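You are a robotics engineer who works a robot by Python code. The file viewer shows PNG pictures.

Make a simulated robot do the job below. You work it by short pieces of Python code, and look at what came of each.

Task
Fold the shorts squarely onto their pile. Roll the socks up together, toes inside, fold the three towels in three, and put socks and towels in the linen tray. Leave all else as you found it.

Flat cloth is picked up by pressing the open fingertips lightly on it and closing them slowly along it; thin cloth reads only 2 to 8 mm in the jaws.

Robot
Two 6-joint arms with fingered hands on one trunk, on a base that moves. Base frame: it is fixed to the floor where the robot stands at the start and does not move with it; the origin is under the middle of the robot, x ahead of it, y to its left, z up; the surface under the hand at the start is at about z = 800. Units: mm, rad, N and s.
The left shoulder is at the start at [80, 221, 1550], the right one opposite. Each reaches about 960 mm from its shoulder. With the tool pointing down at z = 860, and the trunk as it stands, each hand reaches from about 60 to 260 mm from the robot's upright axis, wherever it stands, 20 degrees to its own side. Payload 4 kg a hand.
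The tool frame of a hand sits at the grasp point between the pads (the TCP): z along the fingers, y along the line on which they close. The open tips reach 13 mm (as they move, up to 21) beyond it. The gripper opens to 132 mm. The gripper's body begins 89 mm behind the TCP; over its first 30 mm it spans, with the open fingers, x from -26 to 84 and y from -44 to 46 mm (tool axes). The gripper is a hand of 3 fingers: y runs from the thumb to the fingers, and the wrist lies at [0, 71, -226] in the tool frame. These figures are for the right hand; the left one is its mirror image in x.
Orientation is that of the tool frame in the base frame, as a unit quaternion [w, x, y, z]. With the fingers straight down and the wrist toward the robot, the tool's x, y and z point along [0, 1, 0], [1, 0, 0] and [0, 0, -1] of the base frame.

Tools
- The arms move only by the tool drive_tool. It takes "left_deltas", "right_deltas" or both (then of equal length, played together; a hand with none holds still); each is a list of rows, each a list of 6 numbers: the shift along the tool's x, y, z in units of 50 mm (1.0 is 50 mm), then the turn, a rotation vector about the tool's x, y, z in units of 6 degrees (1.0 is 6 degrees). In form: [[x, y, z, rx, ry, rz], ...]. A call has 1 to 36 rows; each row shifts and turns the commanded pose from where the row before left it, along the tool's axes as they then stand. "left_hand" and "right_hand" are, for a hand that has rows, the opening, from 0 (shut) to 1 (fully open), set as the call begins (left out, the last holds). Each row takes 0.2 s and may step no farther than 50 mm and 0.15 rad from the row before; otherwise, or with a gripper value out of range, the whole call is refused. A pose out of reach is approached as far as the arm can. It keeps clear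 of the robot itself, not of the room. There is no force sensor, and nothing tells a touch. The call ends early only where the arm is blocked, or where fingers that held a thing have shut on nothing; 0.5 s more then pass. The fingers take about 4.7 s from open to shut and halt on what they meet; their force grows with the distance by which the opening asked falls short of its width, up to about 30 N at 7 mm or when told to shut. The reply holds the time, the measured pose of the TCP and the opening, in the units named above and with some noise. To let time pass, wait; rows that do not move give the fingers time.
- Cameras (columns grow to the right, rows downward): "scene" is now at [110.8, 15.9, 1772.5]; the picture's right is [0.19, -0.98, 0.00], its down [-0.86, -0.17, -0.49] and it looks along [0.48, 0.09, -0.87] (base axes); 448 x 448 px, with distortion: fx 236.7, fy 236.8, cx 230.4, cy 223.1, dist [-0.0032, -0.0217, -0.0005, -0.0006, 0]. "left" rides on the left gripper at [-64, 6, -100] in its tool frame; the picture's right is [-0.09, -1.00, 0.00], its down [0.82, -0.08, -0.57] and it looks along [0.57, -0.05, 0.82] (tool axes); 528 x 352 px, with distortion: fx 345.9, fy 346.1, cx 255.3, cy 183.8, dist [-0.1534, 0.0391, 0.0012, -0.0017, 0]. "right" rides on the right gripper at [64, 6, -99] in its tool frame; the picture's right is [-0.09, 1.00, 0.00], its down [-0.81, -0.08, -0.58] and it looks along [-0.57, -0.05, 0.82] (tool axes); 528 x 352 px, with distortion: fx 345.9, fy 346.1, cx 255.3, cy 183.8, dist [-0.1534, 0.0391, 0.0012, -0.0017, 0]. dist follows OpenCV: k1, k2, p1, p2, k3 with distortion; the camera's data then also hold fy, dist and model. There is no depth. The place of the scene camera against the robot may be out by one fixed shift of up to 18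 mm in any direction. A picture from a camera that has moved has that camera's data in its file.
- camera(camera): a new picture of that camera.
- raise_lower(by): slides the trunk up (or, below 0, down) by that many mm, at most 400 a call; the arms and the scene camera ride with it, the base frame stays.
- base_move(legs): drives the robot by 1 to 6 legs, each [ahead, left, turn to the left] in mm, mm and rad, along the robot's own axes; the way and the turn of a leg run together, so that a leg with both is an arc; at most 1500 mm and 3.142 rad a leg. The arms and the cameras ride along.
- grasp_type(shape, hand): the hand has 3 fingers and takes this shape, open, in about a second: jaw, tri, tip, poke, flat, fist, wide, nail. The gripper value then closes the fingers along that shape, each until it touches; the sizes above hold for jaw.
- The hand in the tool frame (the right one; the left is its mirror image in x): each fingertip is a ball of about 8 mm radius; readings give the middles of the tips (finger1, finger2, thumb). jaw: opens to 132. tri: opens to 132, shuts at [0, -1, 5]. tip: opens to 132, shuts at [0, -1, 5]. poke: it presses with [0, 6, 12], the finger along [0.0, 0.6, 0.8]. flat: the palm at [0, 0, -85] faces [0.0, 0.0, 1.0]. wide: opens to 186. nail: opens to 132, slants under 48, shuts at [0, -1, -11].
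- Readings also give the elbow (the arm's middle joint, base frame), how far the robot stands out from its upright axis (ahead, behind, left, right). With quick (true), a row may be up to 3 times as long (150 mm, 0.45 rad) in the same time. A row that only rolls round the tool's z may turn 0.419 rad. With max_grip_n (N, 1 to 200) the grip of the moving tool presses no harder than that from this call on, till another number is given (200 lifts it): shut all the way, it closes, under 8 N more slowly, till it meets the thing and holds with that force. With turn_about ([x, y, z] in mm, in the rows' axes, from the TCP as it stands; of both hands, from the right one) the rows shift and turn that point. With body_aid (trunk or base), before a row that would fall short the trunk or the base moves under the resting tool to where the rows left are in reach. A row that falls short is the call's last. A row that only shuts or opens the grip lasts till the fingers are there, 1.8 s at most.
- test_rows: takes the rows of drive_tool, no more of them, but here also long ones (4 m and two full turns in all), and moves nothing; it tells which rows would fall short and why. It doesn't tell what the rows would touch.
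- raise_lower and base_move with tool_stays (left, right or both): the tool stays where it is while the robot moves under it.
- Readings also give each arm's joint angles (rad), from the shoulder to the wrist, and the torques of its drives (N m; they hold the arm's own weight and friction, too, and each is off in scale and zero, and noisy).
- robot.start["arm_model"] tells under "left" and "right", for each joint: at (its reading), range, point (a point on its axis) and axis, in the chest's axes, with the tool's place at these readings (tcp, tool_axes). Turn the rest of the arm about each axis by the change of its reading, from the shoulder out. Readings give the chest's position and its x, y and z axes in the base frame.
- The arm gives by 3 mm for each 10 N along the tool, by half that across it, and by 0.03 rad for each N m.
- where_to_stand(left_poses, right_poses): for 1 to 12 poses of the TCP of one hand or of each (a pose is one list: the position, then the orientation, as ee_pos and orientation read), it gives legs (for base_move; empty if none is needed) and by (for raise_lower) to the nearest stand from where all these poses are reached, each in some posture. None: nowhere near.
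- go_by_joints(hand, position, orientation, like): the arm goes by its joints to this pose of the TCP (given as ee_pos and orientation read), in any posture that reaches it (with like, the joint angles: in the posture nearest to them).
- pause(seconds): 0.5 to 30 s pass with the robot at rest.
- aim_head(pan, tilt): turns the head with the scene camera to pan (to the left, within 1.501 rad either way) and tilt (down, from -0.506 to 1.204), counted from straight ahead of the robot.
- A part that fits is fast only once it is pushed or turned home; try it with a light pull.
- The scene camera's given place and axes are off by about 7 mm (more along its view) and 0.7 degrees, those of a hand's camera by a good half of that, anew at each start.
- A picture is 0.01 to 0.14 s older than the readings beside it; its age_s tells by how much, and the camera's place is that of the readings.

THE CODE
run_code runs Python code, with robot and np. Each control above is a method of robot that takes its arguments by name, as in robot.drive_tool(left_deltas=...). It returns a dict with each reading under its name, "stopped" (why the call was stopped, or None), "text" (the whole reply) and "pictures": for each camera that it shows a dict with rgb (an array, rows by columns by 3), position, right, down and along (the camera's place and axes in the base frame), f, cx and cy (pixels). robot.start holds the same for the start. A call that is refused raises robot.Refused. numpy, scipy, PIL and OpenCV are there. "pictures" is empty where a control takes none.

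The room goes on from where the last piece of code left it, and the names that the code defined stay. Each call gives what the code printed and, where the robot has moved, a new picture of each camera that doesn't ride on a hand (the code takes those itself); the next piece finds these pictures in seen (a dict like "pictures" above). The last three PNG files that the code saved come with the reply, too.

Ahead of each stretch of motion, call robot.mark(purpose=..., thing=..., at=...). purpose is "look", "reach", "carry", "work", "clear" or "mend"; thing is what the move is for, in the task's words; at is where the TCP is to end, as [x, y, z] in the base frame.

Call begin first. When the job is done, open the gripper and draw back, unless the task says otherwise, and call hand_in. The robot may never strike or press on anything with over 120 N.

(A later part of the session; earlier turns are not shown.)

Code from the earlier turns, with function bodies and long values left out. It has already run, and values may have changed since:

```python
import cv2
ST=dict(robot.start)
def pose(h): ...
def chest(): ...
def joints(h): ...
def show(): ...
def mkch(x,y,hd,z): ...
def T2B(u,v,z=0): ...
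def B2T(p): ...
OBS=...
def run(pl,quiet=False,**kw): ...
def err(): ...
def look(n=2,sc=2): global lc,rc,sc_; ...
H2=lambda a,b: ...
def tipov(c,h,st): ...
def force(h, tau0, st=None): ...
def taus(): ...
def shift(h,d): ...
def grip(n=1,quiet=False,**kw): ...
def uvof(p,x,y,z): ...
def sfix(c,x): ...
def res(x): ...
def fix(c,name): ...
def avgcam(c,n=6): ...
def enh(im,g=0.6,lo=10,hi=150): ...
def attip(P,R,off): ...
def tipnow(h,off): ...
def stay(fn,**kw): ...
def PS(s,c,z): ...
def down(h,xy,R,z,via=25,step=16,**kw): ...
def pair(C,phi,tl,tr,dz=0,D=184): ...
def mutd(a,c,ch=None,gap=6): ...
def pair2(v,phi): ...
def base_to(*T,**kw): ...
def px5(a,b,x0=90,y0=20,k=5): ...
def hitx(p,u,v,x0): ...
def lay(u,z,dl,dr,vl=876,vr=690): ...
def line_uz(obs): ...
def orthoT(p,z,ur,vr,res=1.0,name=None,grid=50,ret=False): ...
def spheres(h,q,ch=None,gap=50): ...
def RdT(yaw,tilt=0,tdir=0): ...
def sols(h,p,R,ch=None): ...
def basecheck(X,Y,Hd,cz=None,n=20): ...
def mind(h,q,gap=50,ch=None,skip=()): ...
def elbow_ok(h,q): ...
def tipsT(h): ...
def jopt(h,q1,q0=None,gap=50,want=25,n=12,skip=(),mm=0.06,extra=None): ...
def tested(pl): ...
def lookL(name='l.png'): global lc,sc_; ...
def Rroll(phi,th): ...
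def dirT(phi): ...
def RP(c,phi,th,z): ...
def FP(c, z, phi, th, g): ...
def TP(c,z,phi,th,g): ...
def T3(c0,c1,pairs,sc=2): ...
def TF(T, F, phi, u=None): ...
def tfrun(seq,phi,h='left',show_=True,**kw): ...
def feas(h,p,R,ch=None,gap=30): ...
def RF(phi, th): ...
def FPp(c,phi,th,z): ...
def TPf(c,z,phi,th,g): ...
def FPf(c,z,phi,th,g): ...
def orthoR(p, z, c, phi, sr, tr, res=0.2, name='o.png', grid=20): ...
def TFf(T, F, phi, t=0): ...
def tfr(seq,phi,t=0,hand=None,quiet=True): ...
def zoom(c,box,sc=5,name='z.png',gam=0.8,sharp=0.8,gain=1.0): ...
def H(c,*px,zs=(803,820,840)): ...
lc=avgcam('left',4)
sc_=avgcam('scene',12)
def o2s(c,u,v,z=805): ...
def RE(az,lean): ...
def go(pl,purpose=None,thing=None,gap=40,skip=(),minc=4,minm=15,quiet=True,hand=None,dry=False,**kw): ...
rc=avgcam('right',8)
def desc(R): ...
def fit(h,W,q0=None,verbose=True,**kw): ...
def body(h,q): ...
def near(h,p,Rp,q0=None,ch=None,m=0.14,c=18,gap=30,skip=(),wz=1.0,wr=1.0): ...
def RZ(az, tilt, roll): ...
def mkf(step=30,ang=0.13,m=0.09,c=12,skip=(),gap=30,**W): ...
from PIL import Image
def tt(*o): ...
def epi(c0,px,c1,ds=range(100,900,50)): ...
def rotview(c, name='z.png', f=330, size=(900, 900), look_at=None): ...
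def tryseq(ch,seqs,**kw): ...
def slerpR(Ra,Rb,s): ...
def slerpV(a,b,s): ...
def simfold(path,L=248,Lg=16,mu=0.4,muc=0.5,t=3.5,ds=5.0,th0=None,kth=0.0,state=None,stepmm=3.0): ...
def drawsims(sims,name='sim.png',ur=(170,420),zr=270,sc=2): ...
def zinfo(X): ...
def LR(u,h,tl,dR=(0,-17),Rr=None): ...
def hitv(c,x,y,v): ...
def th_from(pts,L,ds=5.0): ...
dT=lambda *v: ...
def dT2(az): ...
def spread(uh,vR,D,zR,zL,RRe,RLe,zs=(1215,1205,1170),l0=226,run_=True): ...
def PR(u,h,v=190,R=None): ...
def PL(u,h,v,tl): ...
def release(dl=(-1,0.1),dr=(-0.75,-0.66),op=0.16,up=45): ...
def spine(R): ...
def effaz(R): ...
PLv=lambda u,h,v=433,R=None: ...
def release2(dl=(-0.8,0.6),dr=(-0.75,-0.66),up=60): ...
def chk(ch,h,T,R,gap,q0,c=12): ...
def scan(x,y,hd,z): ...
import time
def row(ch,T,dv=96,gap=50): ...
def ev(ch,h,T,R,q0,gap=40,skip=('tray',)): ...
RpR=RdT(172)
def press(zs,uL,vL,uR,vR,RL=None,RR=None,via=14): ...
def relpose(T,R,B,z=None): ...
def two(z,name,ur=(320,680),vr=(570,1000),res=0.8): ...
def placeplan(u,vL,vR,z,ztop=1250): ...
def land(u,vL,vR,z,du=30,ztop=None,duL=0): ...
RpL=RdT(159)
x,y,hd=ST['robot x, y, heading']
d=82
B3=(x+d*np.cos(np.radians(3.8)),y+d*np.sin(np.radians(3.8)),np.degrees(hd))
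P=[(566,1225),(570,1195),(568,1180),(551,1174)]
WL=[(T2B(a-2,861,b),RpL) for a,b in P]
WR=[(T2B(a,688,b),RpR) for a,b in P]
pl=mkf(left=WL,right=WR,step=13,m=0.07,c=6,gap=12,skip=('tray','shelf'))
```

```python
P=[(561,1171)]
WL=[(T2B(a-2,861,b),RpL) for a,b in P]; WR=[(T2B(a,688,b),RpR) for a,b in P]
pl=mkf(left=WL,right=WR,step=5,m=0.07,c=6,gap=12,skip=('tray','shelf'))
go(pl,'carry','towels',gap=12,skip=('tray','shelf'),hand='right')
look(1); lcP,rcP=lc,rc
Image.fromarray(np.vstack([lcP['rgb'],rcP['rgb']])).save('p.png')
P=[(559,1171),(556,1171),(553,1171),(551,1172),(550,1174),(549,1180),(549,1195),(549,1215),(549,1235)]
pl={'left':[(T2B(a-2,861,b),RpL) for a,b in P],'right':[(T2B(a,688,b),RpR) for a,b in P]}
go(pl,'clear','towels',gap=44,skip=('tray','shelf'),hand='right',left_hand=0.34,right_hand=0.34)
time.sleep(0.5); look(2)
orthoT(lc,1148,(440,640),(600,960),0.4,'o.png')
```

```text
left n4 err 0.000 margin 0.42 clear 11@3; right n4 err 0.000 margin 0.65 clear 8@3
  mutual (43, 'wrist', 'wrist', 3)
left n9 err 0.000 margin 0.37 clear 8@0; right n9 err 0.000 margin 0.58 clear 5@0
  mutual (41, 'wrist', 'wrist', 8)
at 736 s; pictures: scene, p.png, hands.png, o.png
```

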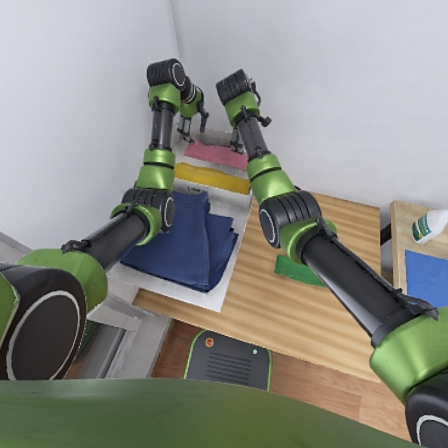

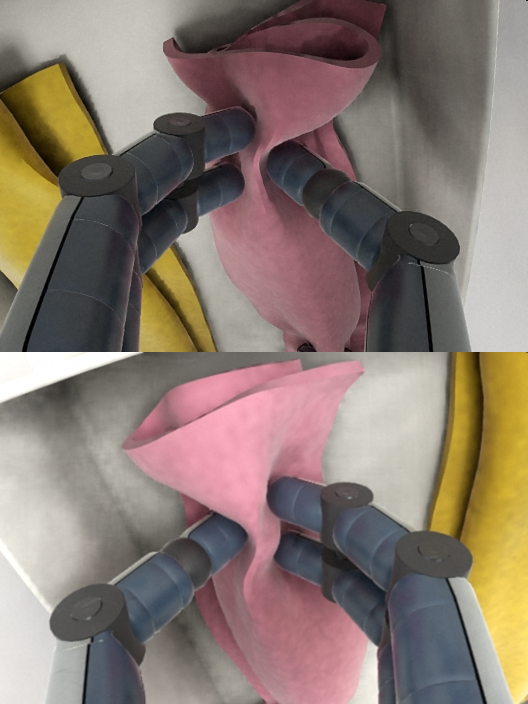

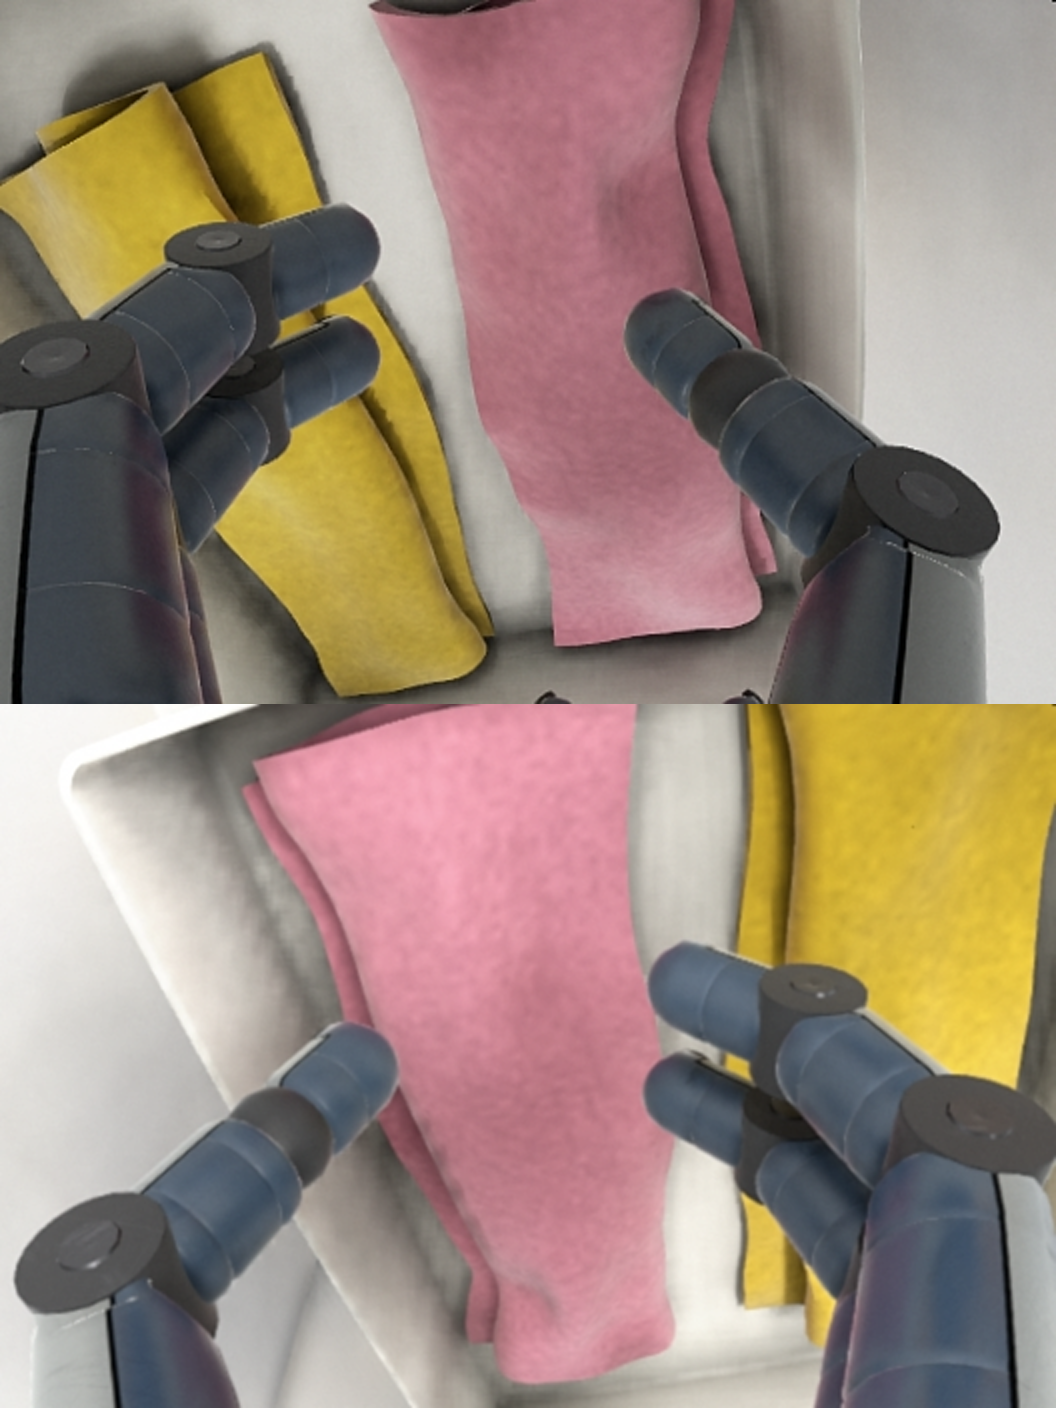

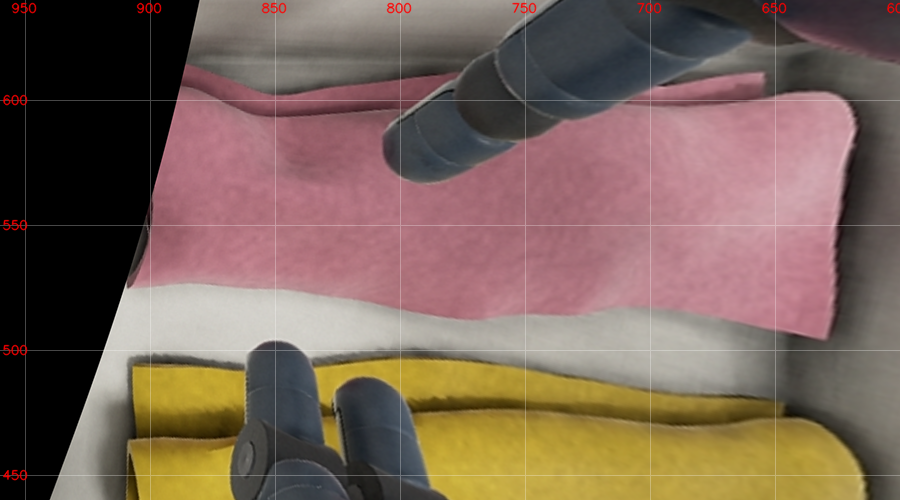

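```python
import inspect
print(OBS)
look(1)
```

```text
{'table': ((0, 0, 770), (785, 995, 802)), 'shelf': ((33, 598, 1105), (700, 1010, 1130)), 'tray': ((366, 619, 1130), (624, 972, 1204)), 'other': ((140, -900, 860), (800, -2, 903)), 'lwall': ((-800, 980, 0), (900, 1200, 2500)), 'bwall': ((800, -2000, 0), (900, 1200, 2500)), 'bottle': ((590, -130, 900), (690, -30, 1170)), 'pile': ((72, 617, 1128), (355, 935, 1212)), 'socks': ((385, 210, 800), (505, 335, 865)), 'green': ((283, 175, 800), (380, 460, 826)), 'trN': ((368, 620, 1130), (374, 970, 1203)), 'trF': ((616, 620, 1130), (622, 970, 1203)), 'trR': ((368, 621, 1130), (622, 627, 1203)), 'trL': ((368, 964, 1130), (622, 970, 1203)), 'stack': ((395, 630, 1130), (495, 905, 1165))}
at 736 s; pictures: hands.png
```

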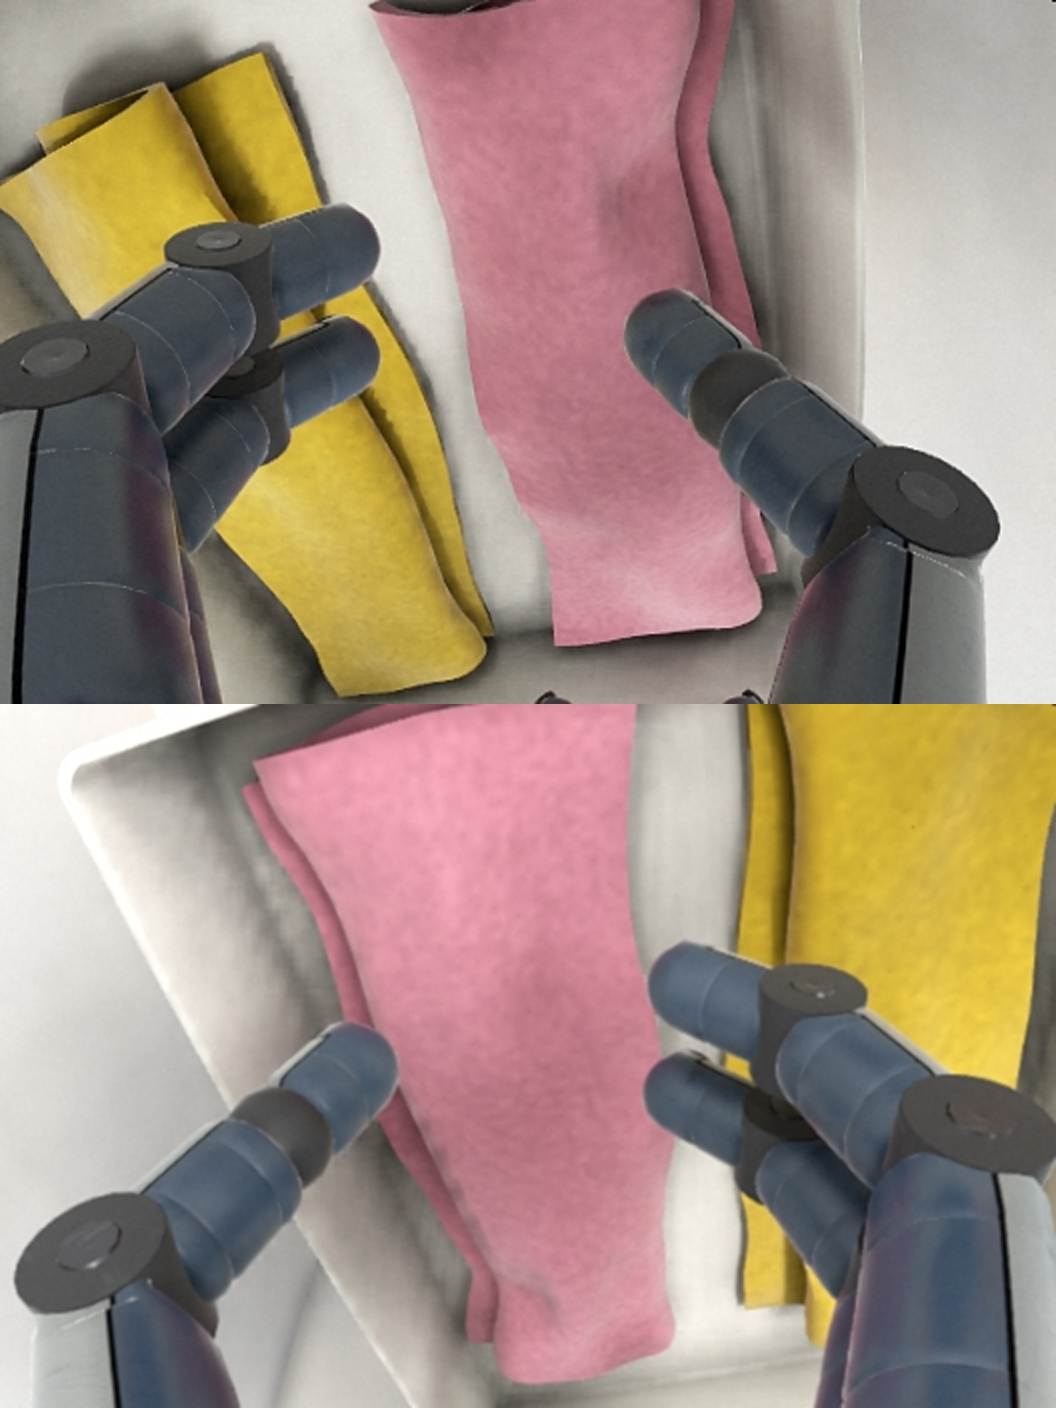

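```python
show()
Image.fromarray(cv2.resize(sc_['rgb'],None,fx=2.4,fy=2.4,interpolation=cv2.INTER_CUBIC)).save('scene.png')
```

```text
t 736.4 stopped None base [238.1, 138.8, 0.169] chest [245.6, 141.2, 1583.1]
left [932.9, 513.0, 1235.1] gap 44.5 q [ 0.1   0.74  1.32  0.36 -1.46  2.64] tau [-0.24 22.84  7.72  0.25  0.42  0.02]
right [946.6, 345.8, 1233.7] gap 45.9 q [-0.51  0.93  0.96 -0.48 -1.36 -2.42] tau [ 0.61 26.11  8.46 -0.42  0.26  0.39]
at 736 s; pictures: scene.png
```

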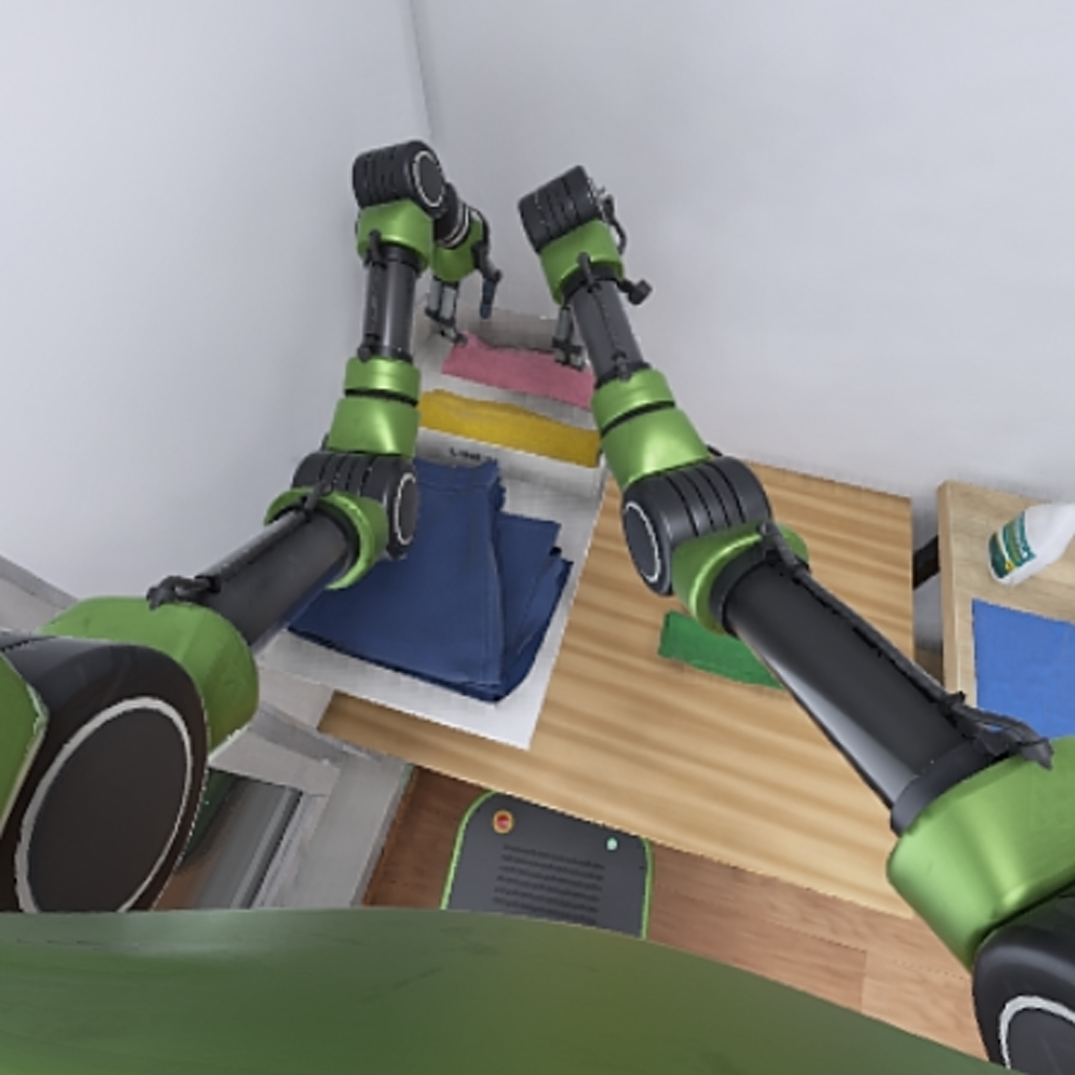

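```python
OBS['stack']=((395,630,1130),(612,905,1165))
Bg=(205,-130,0)
cz=chest()[0][2]
print(chest()[0], ST['robot x, y, heading'])
chg=mkch(Bg[0]+7,Bg[1],Bg[2],cz)
qL=joints('left'); qR=joints('right')
for z in (1298,1100,950,823):
    a=near('left',T2B(312,408,z),RpL,qL,ch=chg,m=0.1,c=10,gap=45,skip=('green','socks')); b=near('right',T2B(312,226,z),RpR,qR,ch=chg,m=0.1,c=10,gap=45,skip=('green','socks'))
    qL,qR=a[0],b[0]
    print(z,'L',a[2].round(1),a[3].round(1),qL.round(2),'R',b[2].round(1),b[3].round(1),qR.round(2))
print('tray')
ch=chest(); qL=joints('left'); qR=joints('right')
for u,z in ((560,1330),(610,1330),(612,1265),(590,1235),(560,1205),(530,1188)):
    a=near('left',T2B(u,861,z),RpL,qL,ch=ch,m=0.08,c=8,gap=10,skip=('tray','shelf','stack')); b=near('right',T2B(u,683,z),RpR,qR,ch=ch,m=0.08,c=8,gap=10,skip=('tray','shelf','stack'))
    qL,qR=a[0],b[0]
    print(u,z,'L',a[2].round(1),a[3].round(1),qL.round(2),'R',b[2].round(1),b[3].round(1),qR.round(2))
orthoT(lc,1152,(360,630),(610,980),0.4,'o1.png'); orthoT(rc,1152,(360,630),(610,980),0.4,'o2.png')
```

```text
[ 245.6  141.2 1583.1] [238.1, 138.8, 0.169]
1298 L 7.5 0.0 [-0.09  0.34  2.28  0.13 -1.91  2.9 ] R 0.0 0.0 [-0.53  0.49  2.02 -0.39 -1.88 -2.78]
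1100 L 1.0 0.0 [-0.06  0.03  1.99  0.17 -1.34  2.9 ] R 0.0 0.0 [-0.53  0.2   1.78 -0.38 -1.39 -2.59]
950 L 0.0 0.0 [-0.06 -0.02  1.61  0.19 -0.91  2.84] R 0.0 0.0 [-0.53  0.17  1.38 -0.45 -0.99 -2.4 ]
823 L 0.0 0.0 [-0.06  0.09  1.09  0.31 -0.52  2.69] R 0.1 0.0 [-0.53  0.32  0.77 -0.69 -0.6  -2.06]
tray
560 1330 L 0.0 0.0 [ 0.1   0.92  1.29  0.35 -1.59  2.69] R 0.0 0.0 [-0.48  1.06  0.99 -0.44 -1.5  -2.51]
610 1330 L 0.0 0.0 [ 0.08  1.06  0.99  0.35 -1.43  2.65] R 0.1 0.0 [-0.44  1.26  0.58 -0.44 -1.29 -2.45]
612 1265 L 0.0 0.0 [ 0.08  0.99  0.93  0.36 -1.32  2.6 ] R 0.1 0.0 [-0.44  1.23  0.45 -0.47 -1.14 -2.37]
590 1235 L 0.0 0.0 [ 0.09  0.89  1.05  0.36 -1.33  2.6 ] R 0.0 0.0 [-0.46  1.08  0.66 -0.46 -1.21 -2.39]
560 1205 L 0.0 0.0 [ 0.1   0.77  1.19  0.36 -1.35  2.6 ] R 0.0 0.0 [-0.48  0.94  0.86 -0.47 -1.27 -2.39]
530 1188 L 0.0 0.0 [ 0.11  0.66  1.32  0.37 -1.39  2.61] R 0.0 0.0 [-0.51  0.83  1.01 -0.47 -1.32 -2.39]
at 736 s; pictures: o1.png, o2.png
```

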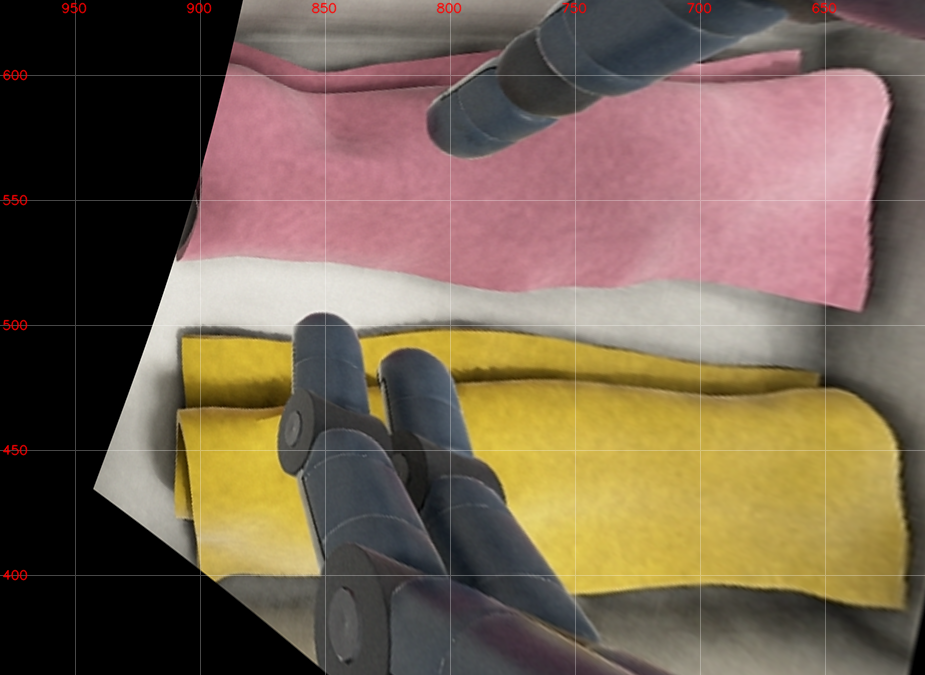

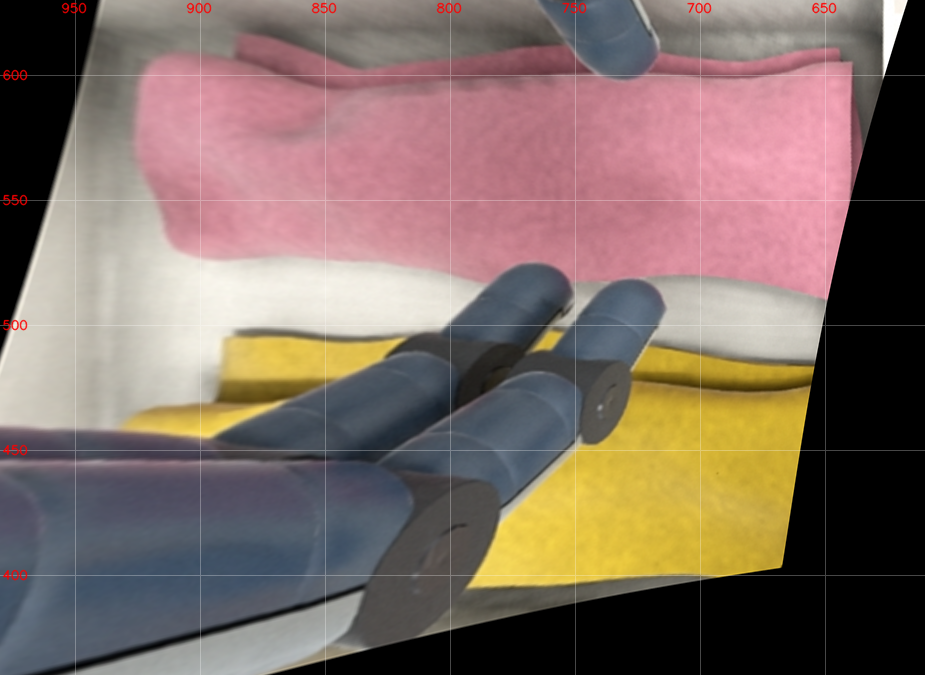

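```python
pl=mkf(left=[(T2B(540,858,1275),RpL),(T2B(480,850,1298),RpL)],right=[(T2B(542,686,1275),RpR),(T2B(480,674,1298),RpR)],step=30,m=0.08,c=8,gap=45,skip=('tray','shelf','stack'))
go(pl,'clear','towels',gap=45,skip=('tray','shelf','stack'))
basecheck(Bg[0]+7,Bg[1],Bg[2])
```

```text
left n5 err 0.000 margin 0.27 clear 18@0; right n5 err 0.000 margin 0.35 clear 47@0
  mutual (39, 'wrist', 'wrist', 1)
left {'lwall': (31, 'wrist', np.float64(0.0)), 'pile': (34, 'elbow', np.float64(0.0))}
right {}
at 738 s; pictures: scene
```

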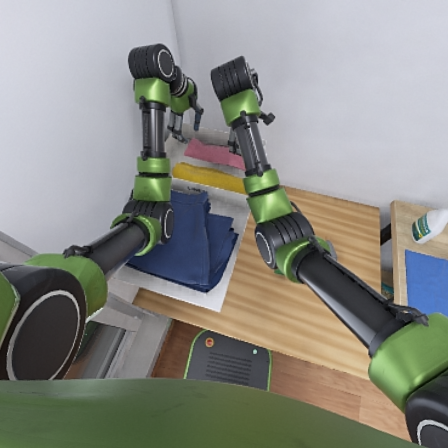

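```python
robot.mark(purpose='reach',thing='towels',at=[float(x) for x in T2B(312,405,900)])
r=base_to(Bg)
show(); print(B2T(pose('left')[0]),B2T(pose('right')[0]))
look(2)
Image.fromarray(cv2.resize(sc_['rgb'],None,fx=2.4,fy=2.4,interpolation=cv2.INTER_CUBIC)).save('scene.png')
```

```text
t 741.2 stopped None base [206.8, -129.3, -0.005] chest [213.9, -126.2, 1583.1]
left [887.5, 116.5, 1298.3] gap 44.5 q [ 0.1   0.67  1.68  0.36 -1.72  2.73] tau [-0.37 20.41  7.4   0.31  0.43  0.03]
right [869.6, -52.4, 1296.2] gap 45.9 q [-0.56  0.81  1.39 -0.49 -1.66 -2.52] tau [ 0.31 23.27  8.13 -0.5   0.26  0.41]
[ 474.5   467.08 1298.3 ] [ 445.44  299.74 1296.2 ]
at 741 s; pictures: scene, hands.png, scene.png
```

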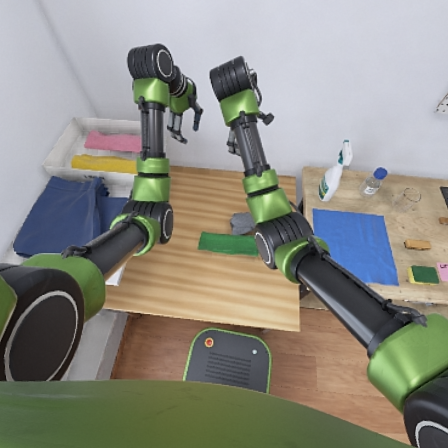

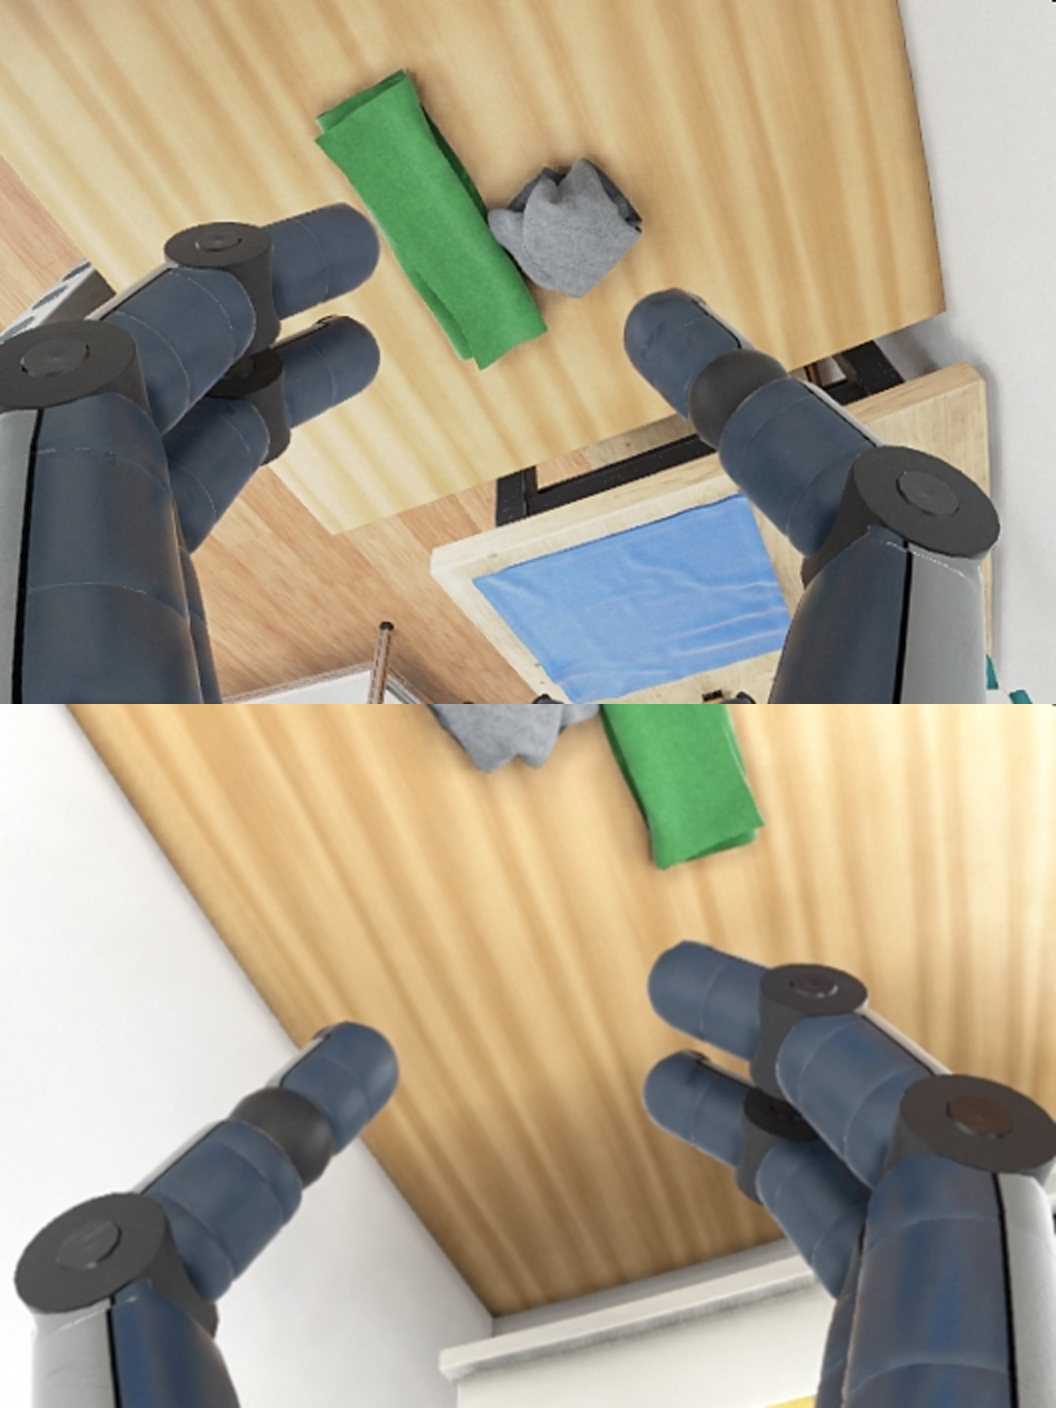

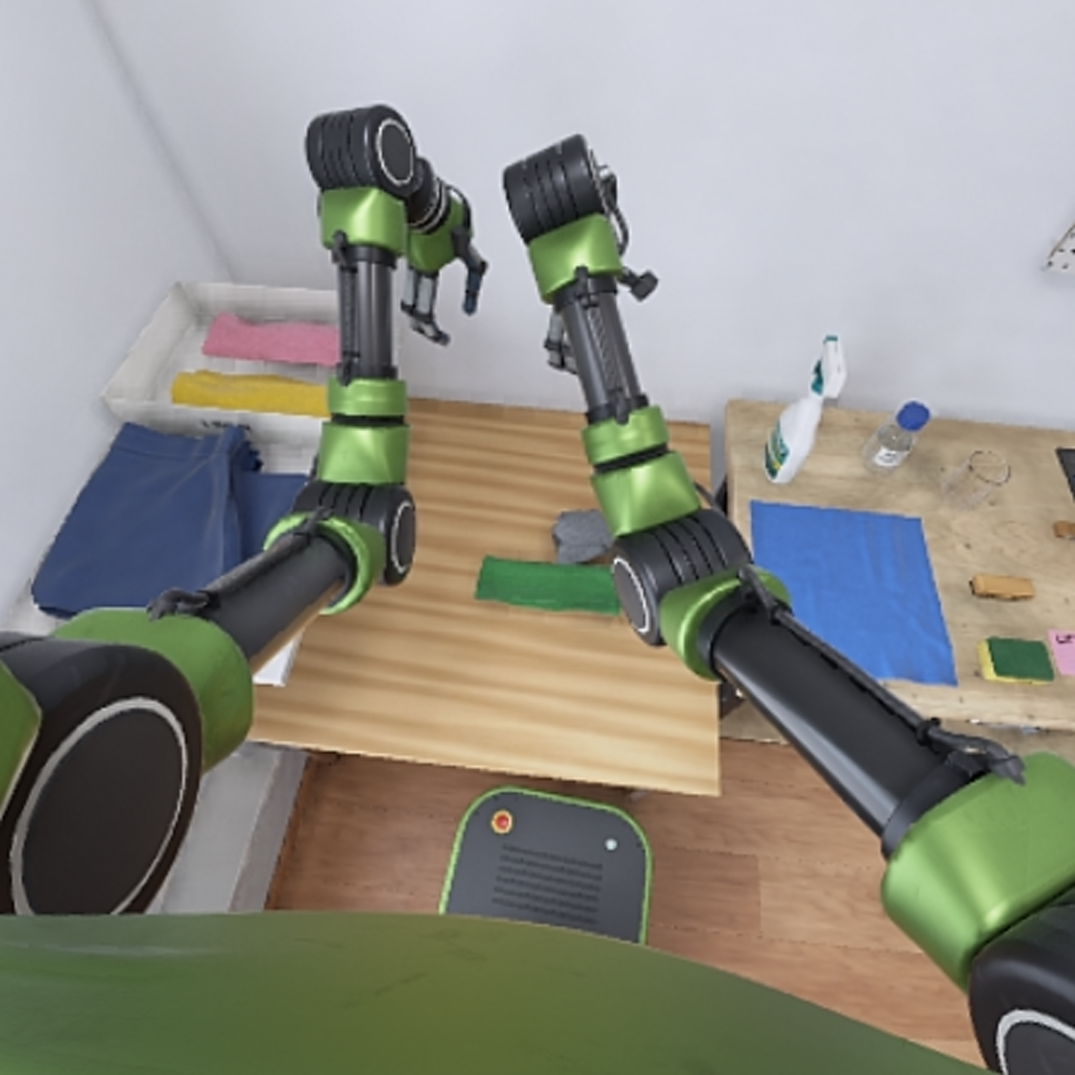

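```python
orthoT(lc,815,(250,530),(140,500),0.4,'o1.png')
pl=mkf(left=[(T2B(400,435,1130),RpL),(T2B(318,408,960),RpL),(T2B(312,405,900),RpL)],right=[(T2B(385,262,1130),RpR),(T2B(318,232,960),RpR),(T2B(312,229,900),RpR)],step=42,m=0.08,c=10,gap=45,skip=('green',))
go(pl,'reach','towels',gap=45,skip=('green',),left_hand=0.3,right_hand=0.3)
show(); look(3)
```

```text
left n12 err 0.000 margin 0.15 clear 72@11; right n12 err 0.000 margin 0.37 clear 44@11
  mutual (39, 'wrist', 'wrist', 4)
t 745.1 stopped None base [206.9, -129.3, -0.005] chest [211.3, -128.8, 1583.1]
left [729.7, 42.2, 899.9] gap 38.8 q [-0.08  0.    1.44  0.21 -0.77  2.81] tau [-0.72  9.71  8.02  0.05  0.62  0.03]
right [742.2, -131.0, 899.1] gap 38.1 q [-0.54  0.21  1.19 -0.52 -0.86 -2.29] tau [ 0.67 14.82  7.73 -0.44  0.3   0.4 ]
at 745 s; pictures: scene, o1.png, hands.png
```

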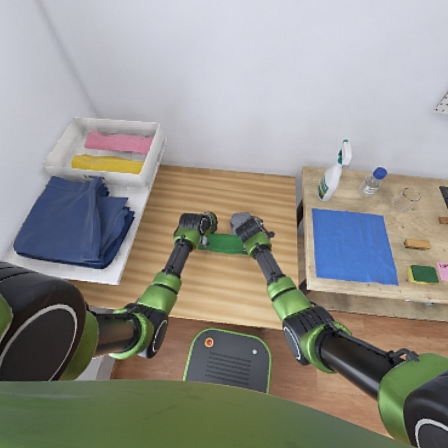

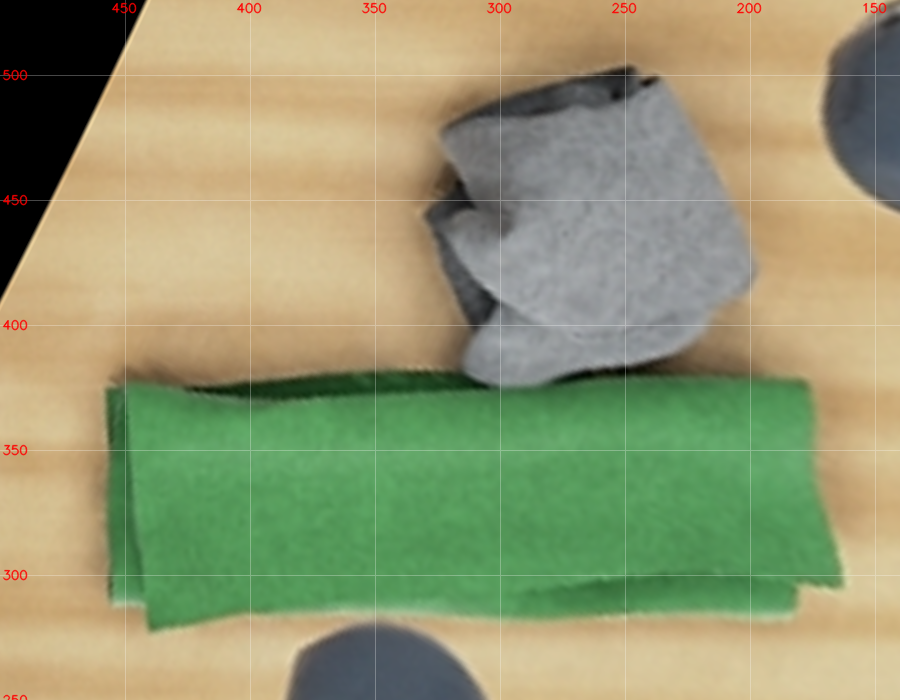

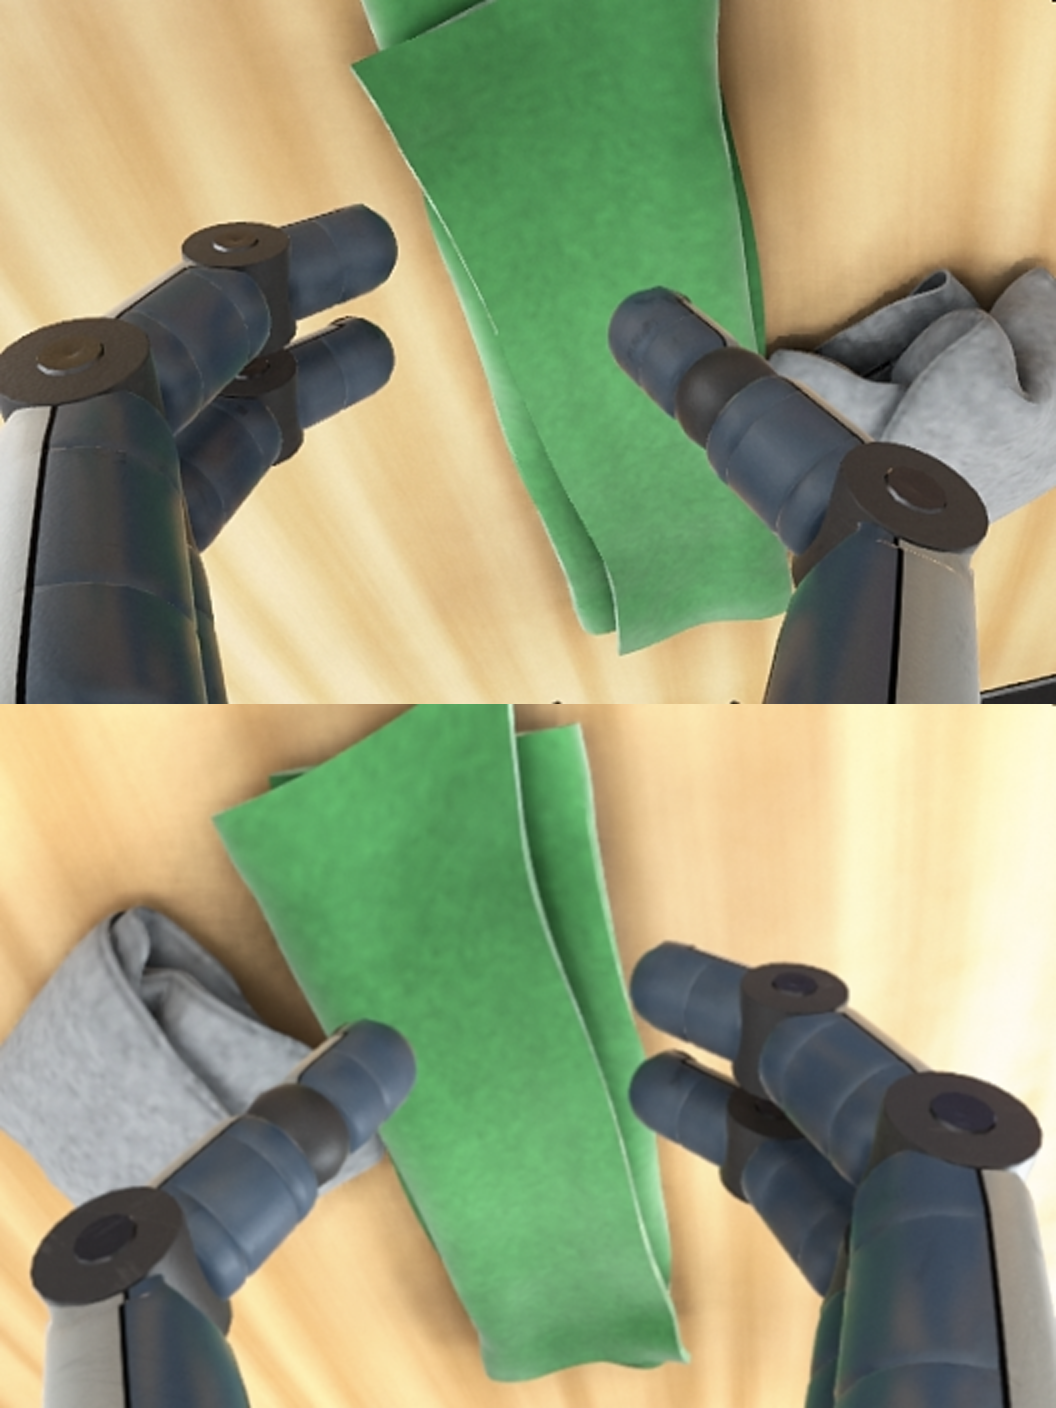

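```python
a=orthoT(lc,820,(260,420),(140,480),0.35); b=orthoT(rc,820,(260,420),(140,480),0.35)
Image.fromarray(np.vstack([a,b])).save('o1.png')
for h in('left','right'): print(h,tipsT(h))
# triangulate top-layer corners
tt((lc,352/2,66/2),(rc,690/2,(1360-704)/2)) if False else None
```

```text
left [[290.8 424.8 893.8]
 [281.9 401.3 894.8]
 [339.  393.5 895.7]]
right [[282.9 222.4 894. ]
 [287.4 245.8 893.8]
 [341.5 225.9 895. ]]
at 745 s; pictures: o1.png
```

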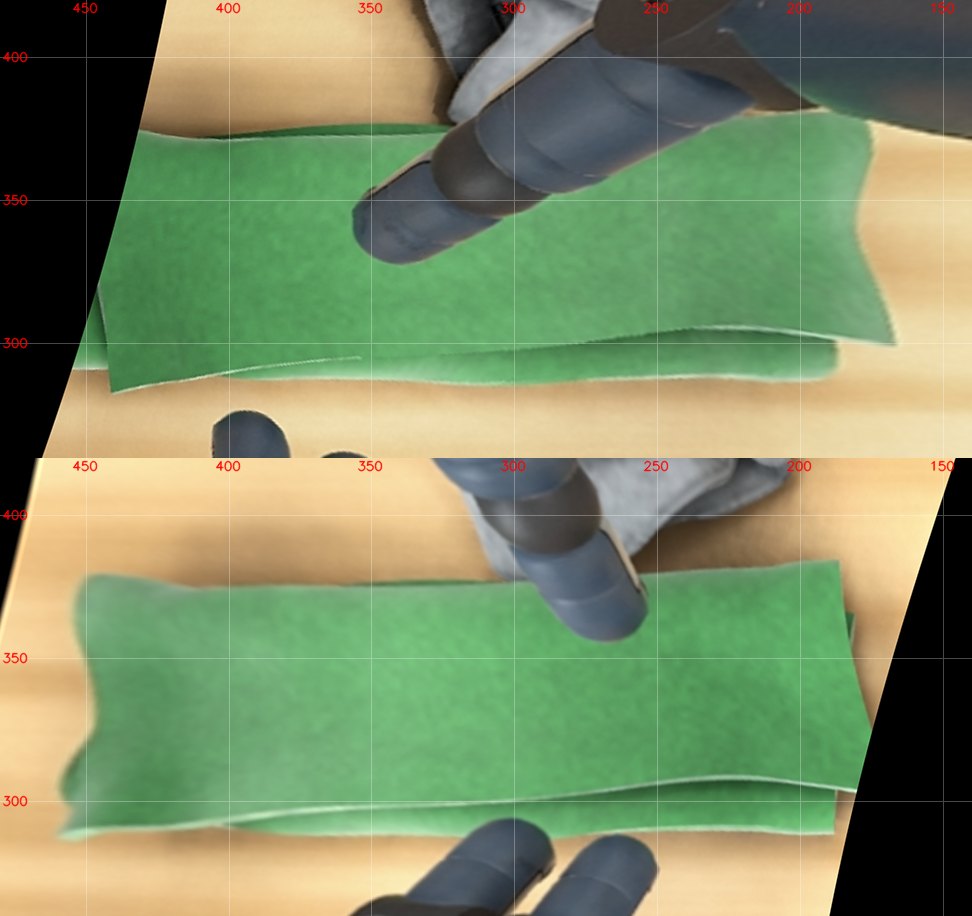

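```python
pl=press((823,823),316.5,402,317.5,230)
go(pl,'reach','towels',gap=40,skip=('green','socks'))
for h in('left','right'): print(h,B2T(pose(h)[0]),tipsT(h).round(0).tolist())
look(1)
```

```text
left n7 err 0.000 margin 0.20 clear 91@2; right n7 err 0.000 margin 0.69 clear 149@6
  mutual (44, 'wrist', 'wrist', 1)
left [317.06 400.77 824.1 ] [[298.0, 421.0, 819.0], [287.0, 399.0, 819.0], [344.0, 391.0, 820.0]]
right [319.39 230.64 823.  ] [[289.0, 223.0, 818.0], [295.0, 247.0, 818.0], [348.0, 227.0, 819.0]]
at 747 s; pictures: scene, hands.png
```

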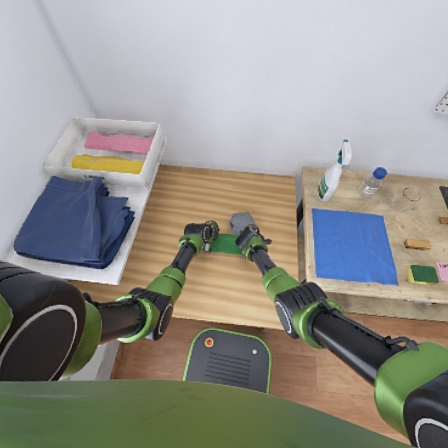

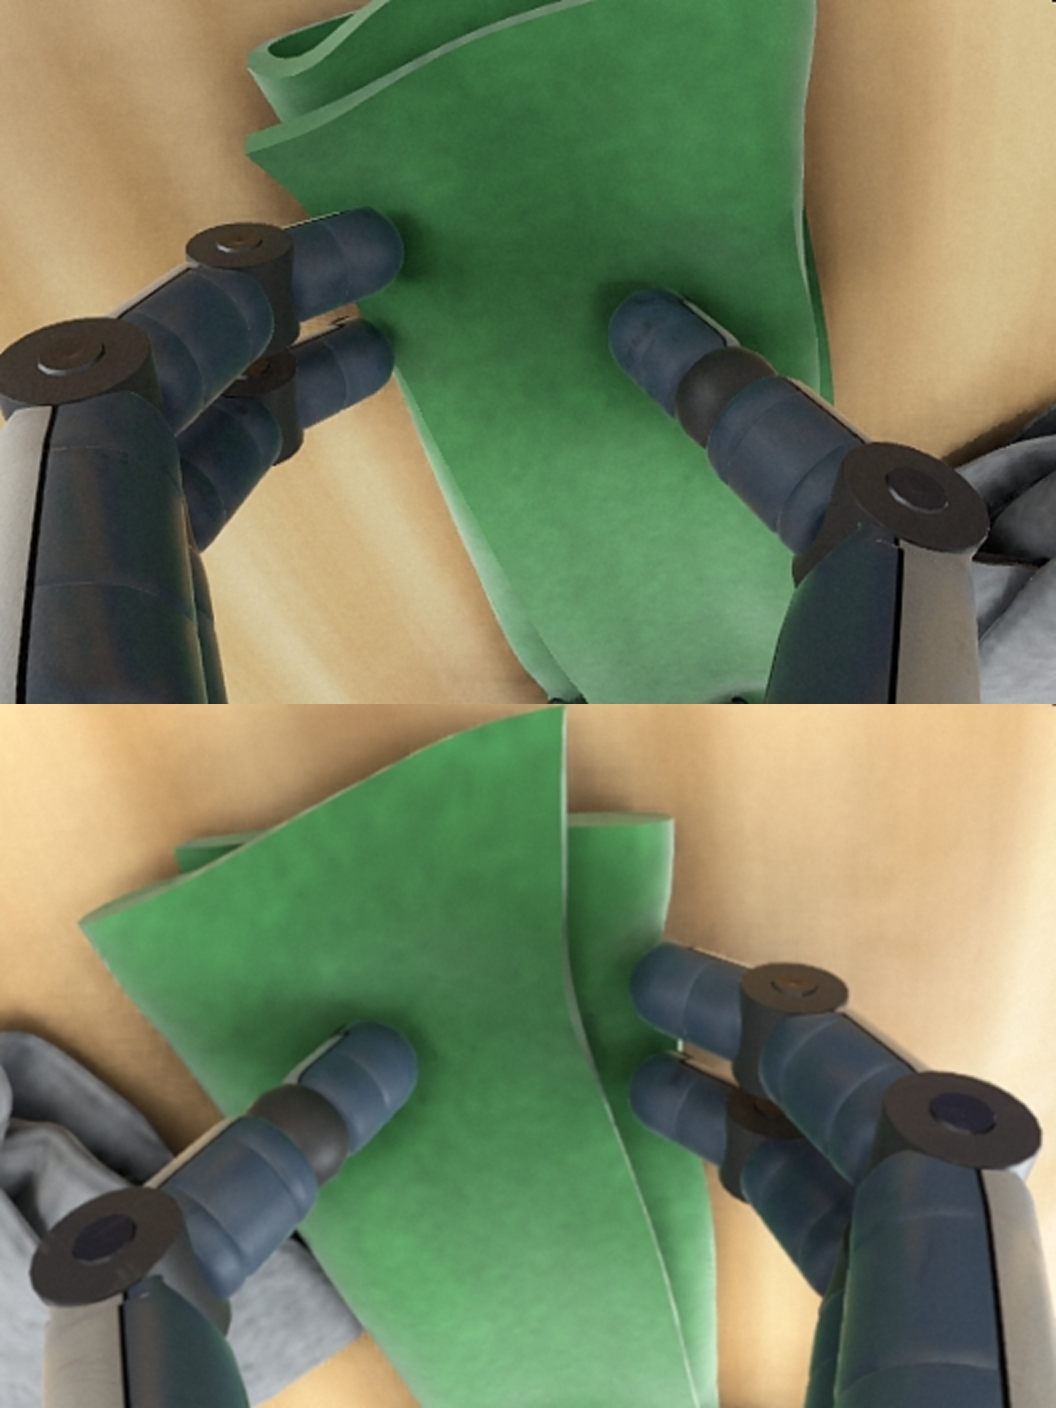

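```python
robot.mark(purpose='reach',thing='towels',at=[float(x) for x in T2B(316.5,402,822)])
pl={'left':[(T2B(316.5,402,821.5),RpL)]*3,'right':[(T2B(317.5,230,820.5),RpR)]*3}
run(pl,quiet=True,left_hand=0,right_hand=0,max_grip_n=9)
grip(2,left=0,right=0,max_grip_n=9)
show(); look(1)
```

```text
t 749.8 stopped None base [206.9, -129.3, -0.005] chest [210.1, -129.0, 1583.1]
left [734.2, 40.0, 822.9] gap 6.1 q [-0.08  0.1   1.08  0.29 -0.51  2.71] tau [ 0.15  9.31  6.01  0.    0.43 -0.1 ]
right [748.9, -128.8, 821.4] gap 9.9 q [-0.53  0.36  0.7  -0.74 -0.59 -2.  ] tau [ 0.93 12.4   5.16 -0.14 -0.25  0.29]
   left meas-cmd [ 0.04 -1.04  1.45] rot [ 0.07 -0.09 -0.29] tips [[-12.3, 6.9, 4.3], [12.1, 8.0, 6.1], [-0.1, -15.5, 3.7]]
   right meas-cmd [2.36 1.72 0.95] rot [-0.25 -0.23 -0.25] tips [[11.7, 5.2, 6.2], [-12.0, 6.8, 5.5], [0.0, -19.7, 5.0]]
t 749.8 stopped None base [206.9, -129.3, -0.005] chest [210.1, -129.0, 1583.1]
left [734.2, 40.0, 822.9] gap 6.1 q [-0.08  0.1   1.08  0.29 -0.51  2.71] tau [ 0.15  9.31  6.01  0.    0.43 -0.1 ]
right [748.9, -128.8, 821.4] gap 9.9 q [-0.53  0.36  0.7  -0.74 -0.59 -2.  ] tau [ 0.93 12.4   5.16 -0.14 -0.25  0.29]
at 750 s; pictures: scene, hands.png
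```

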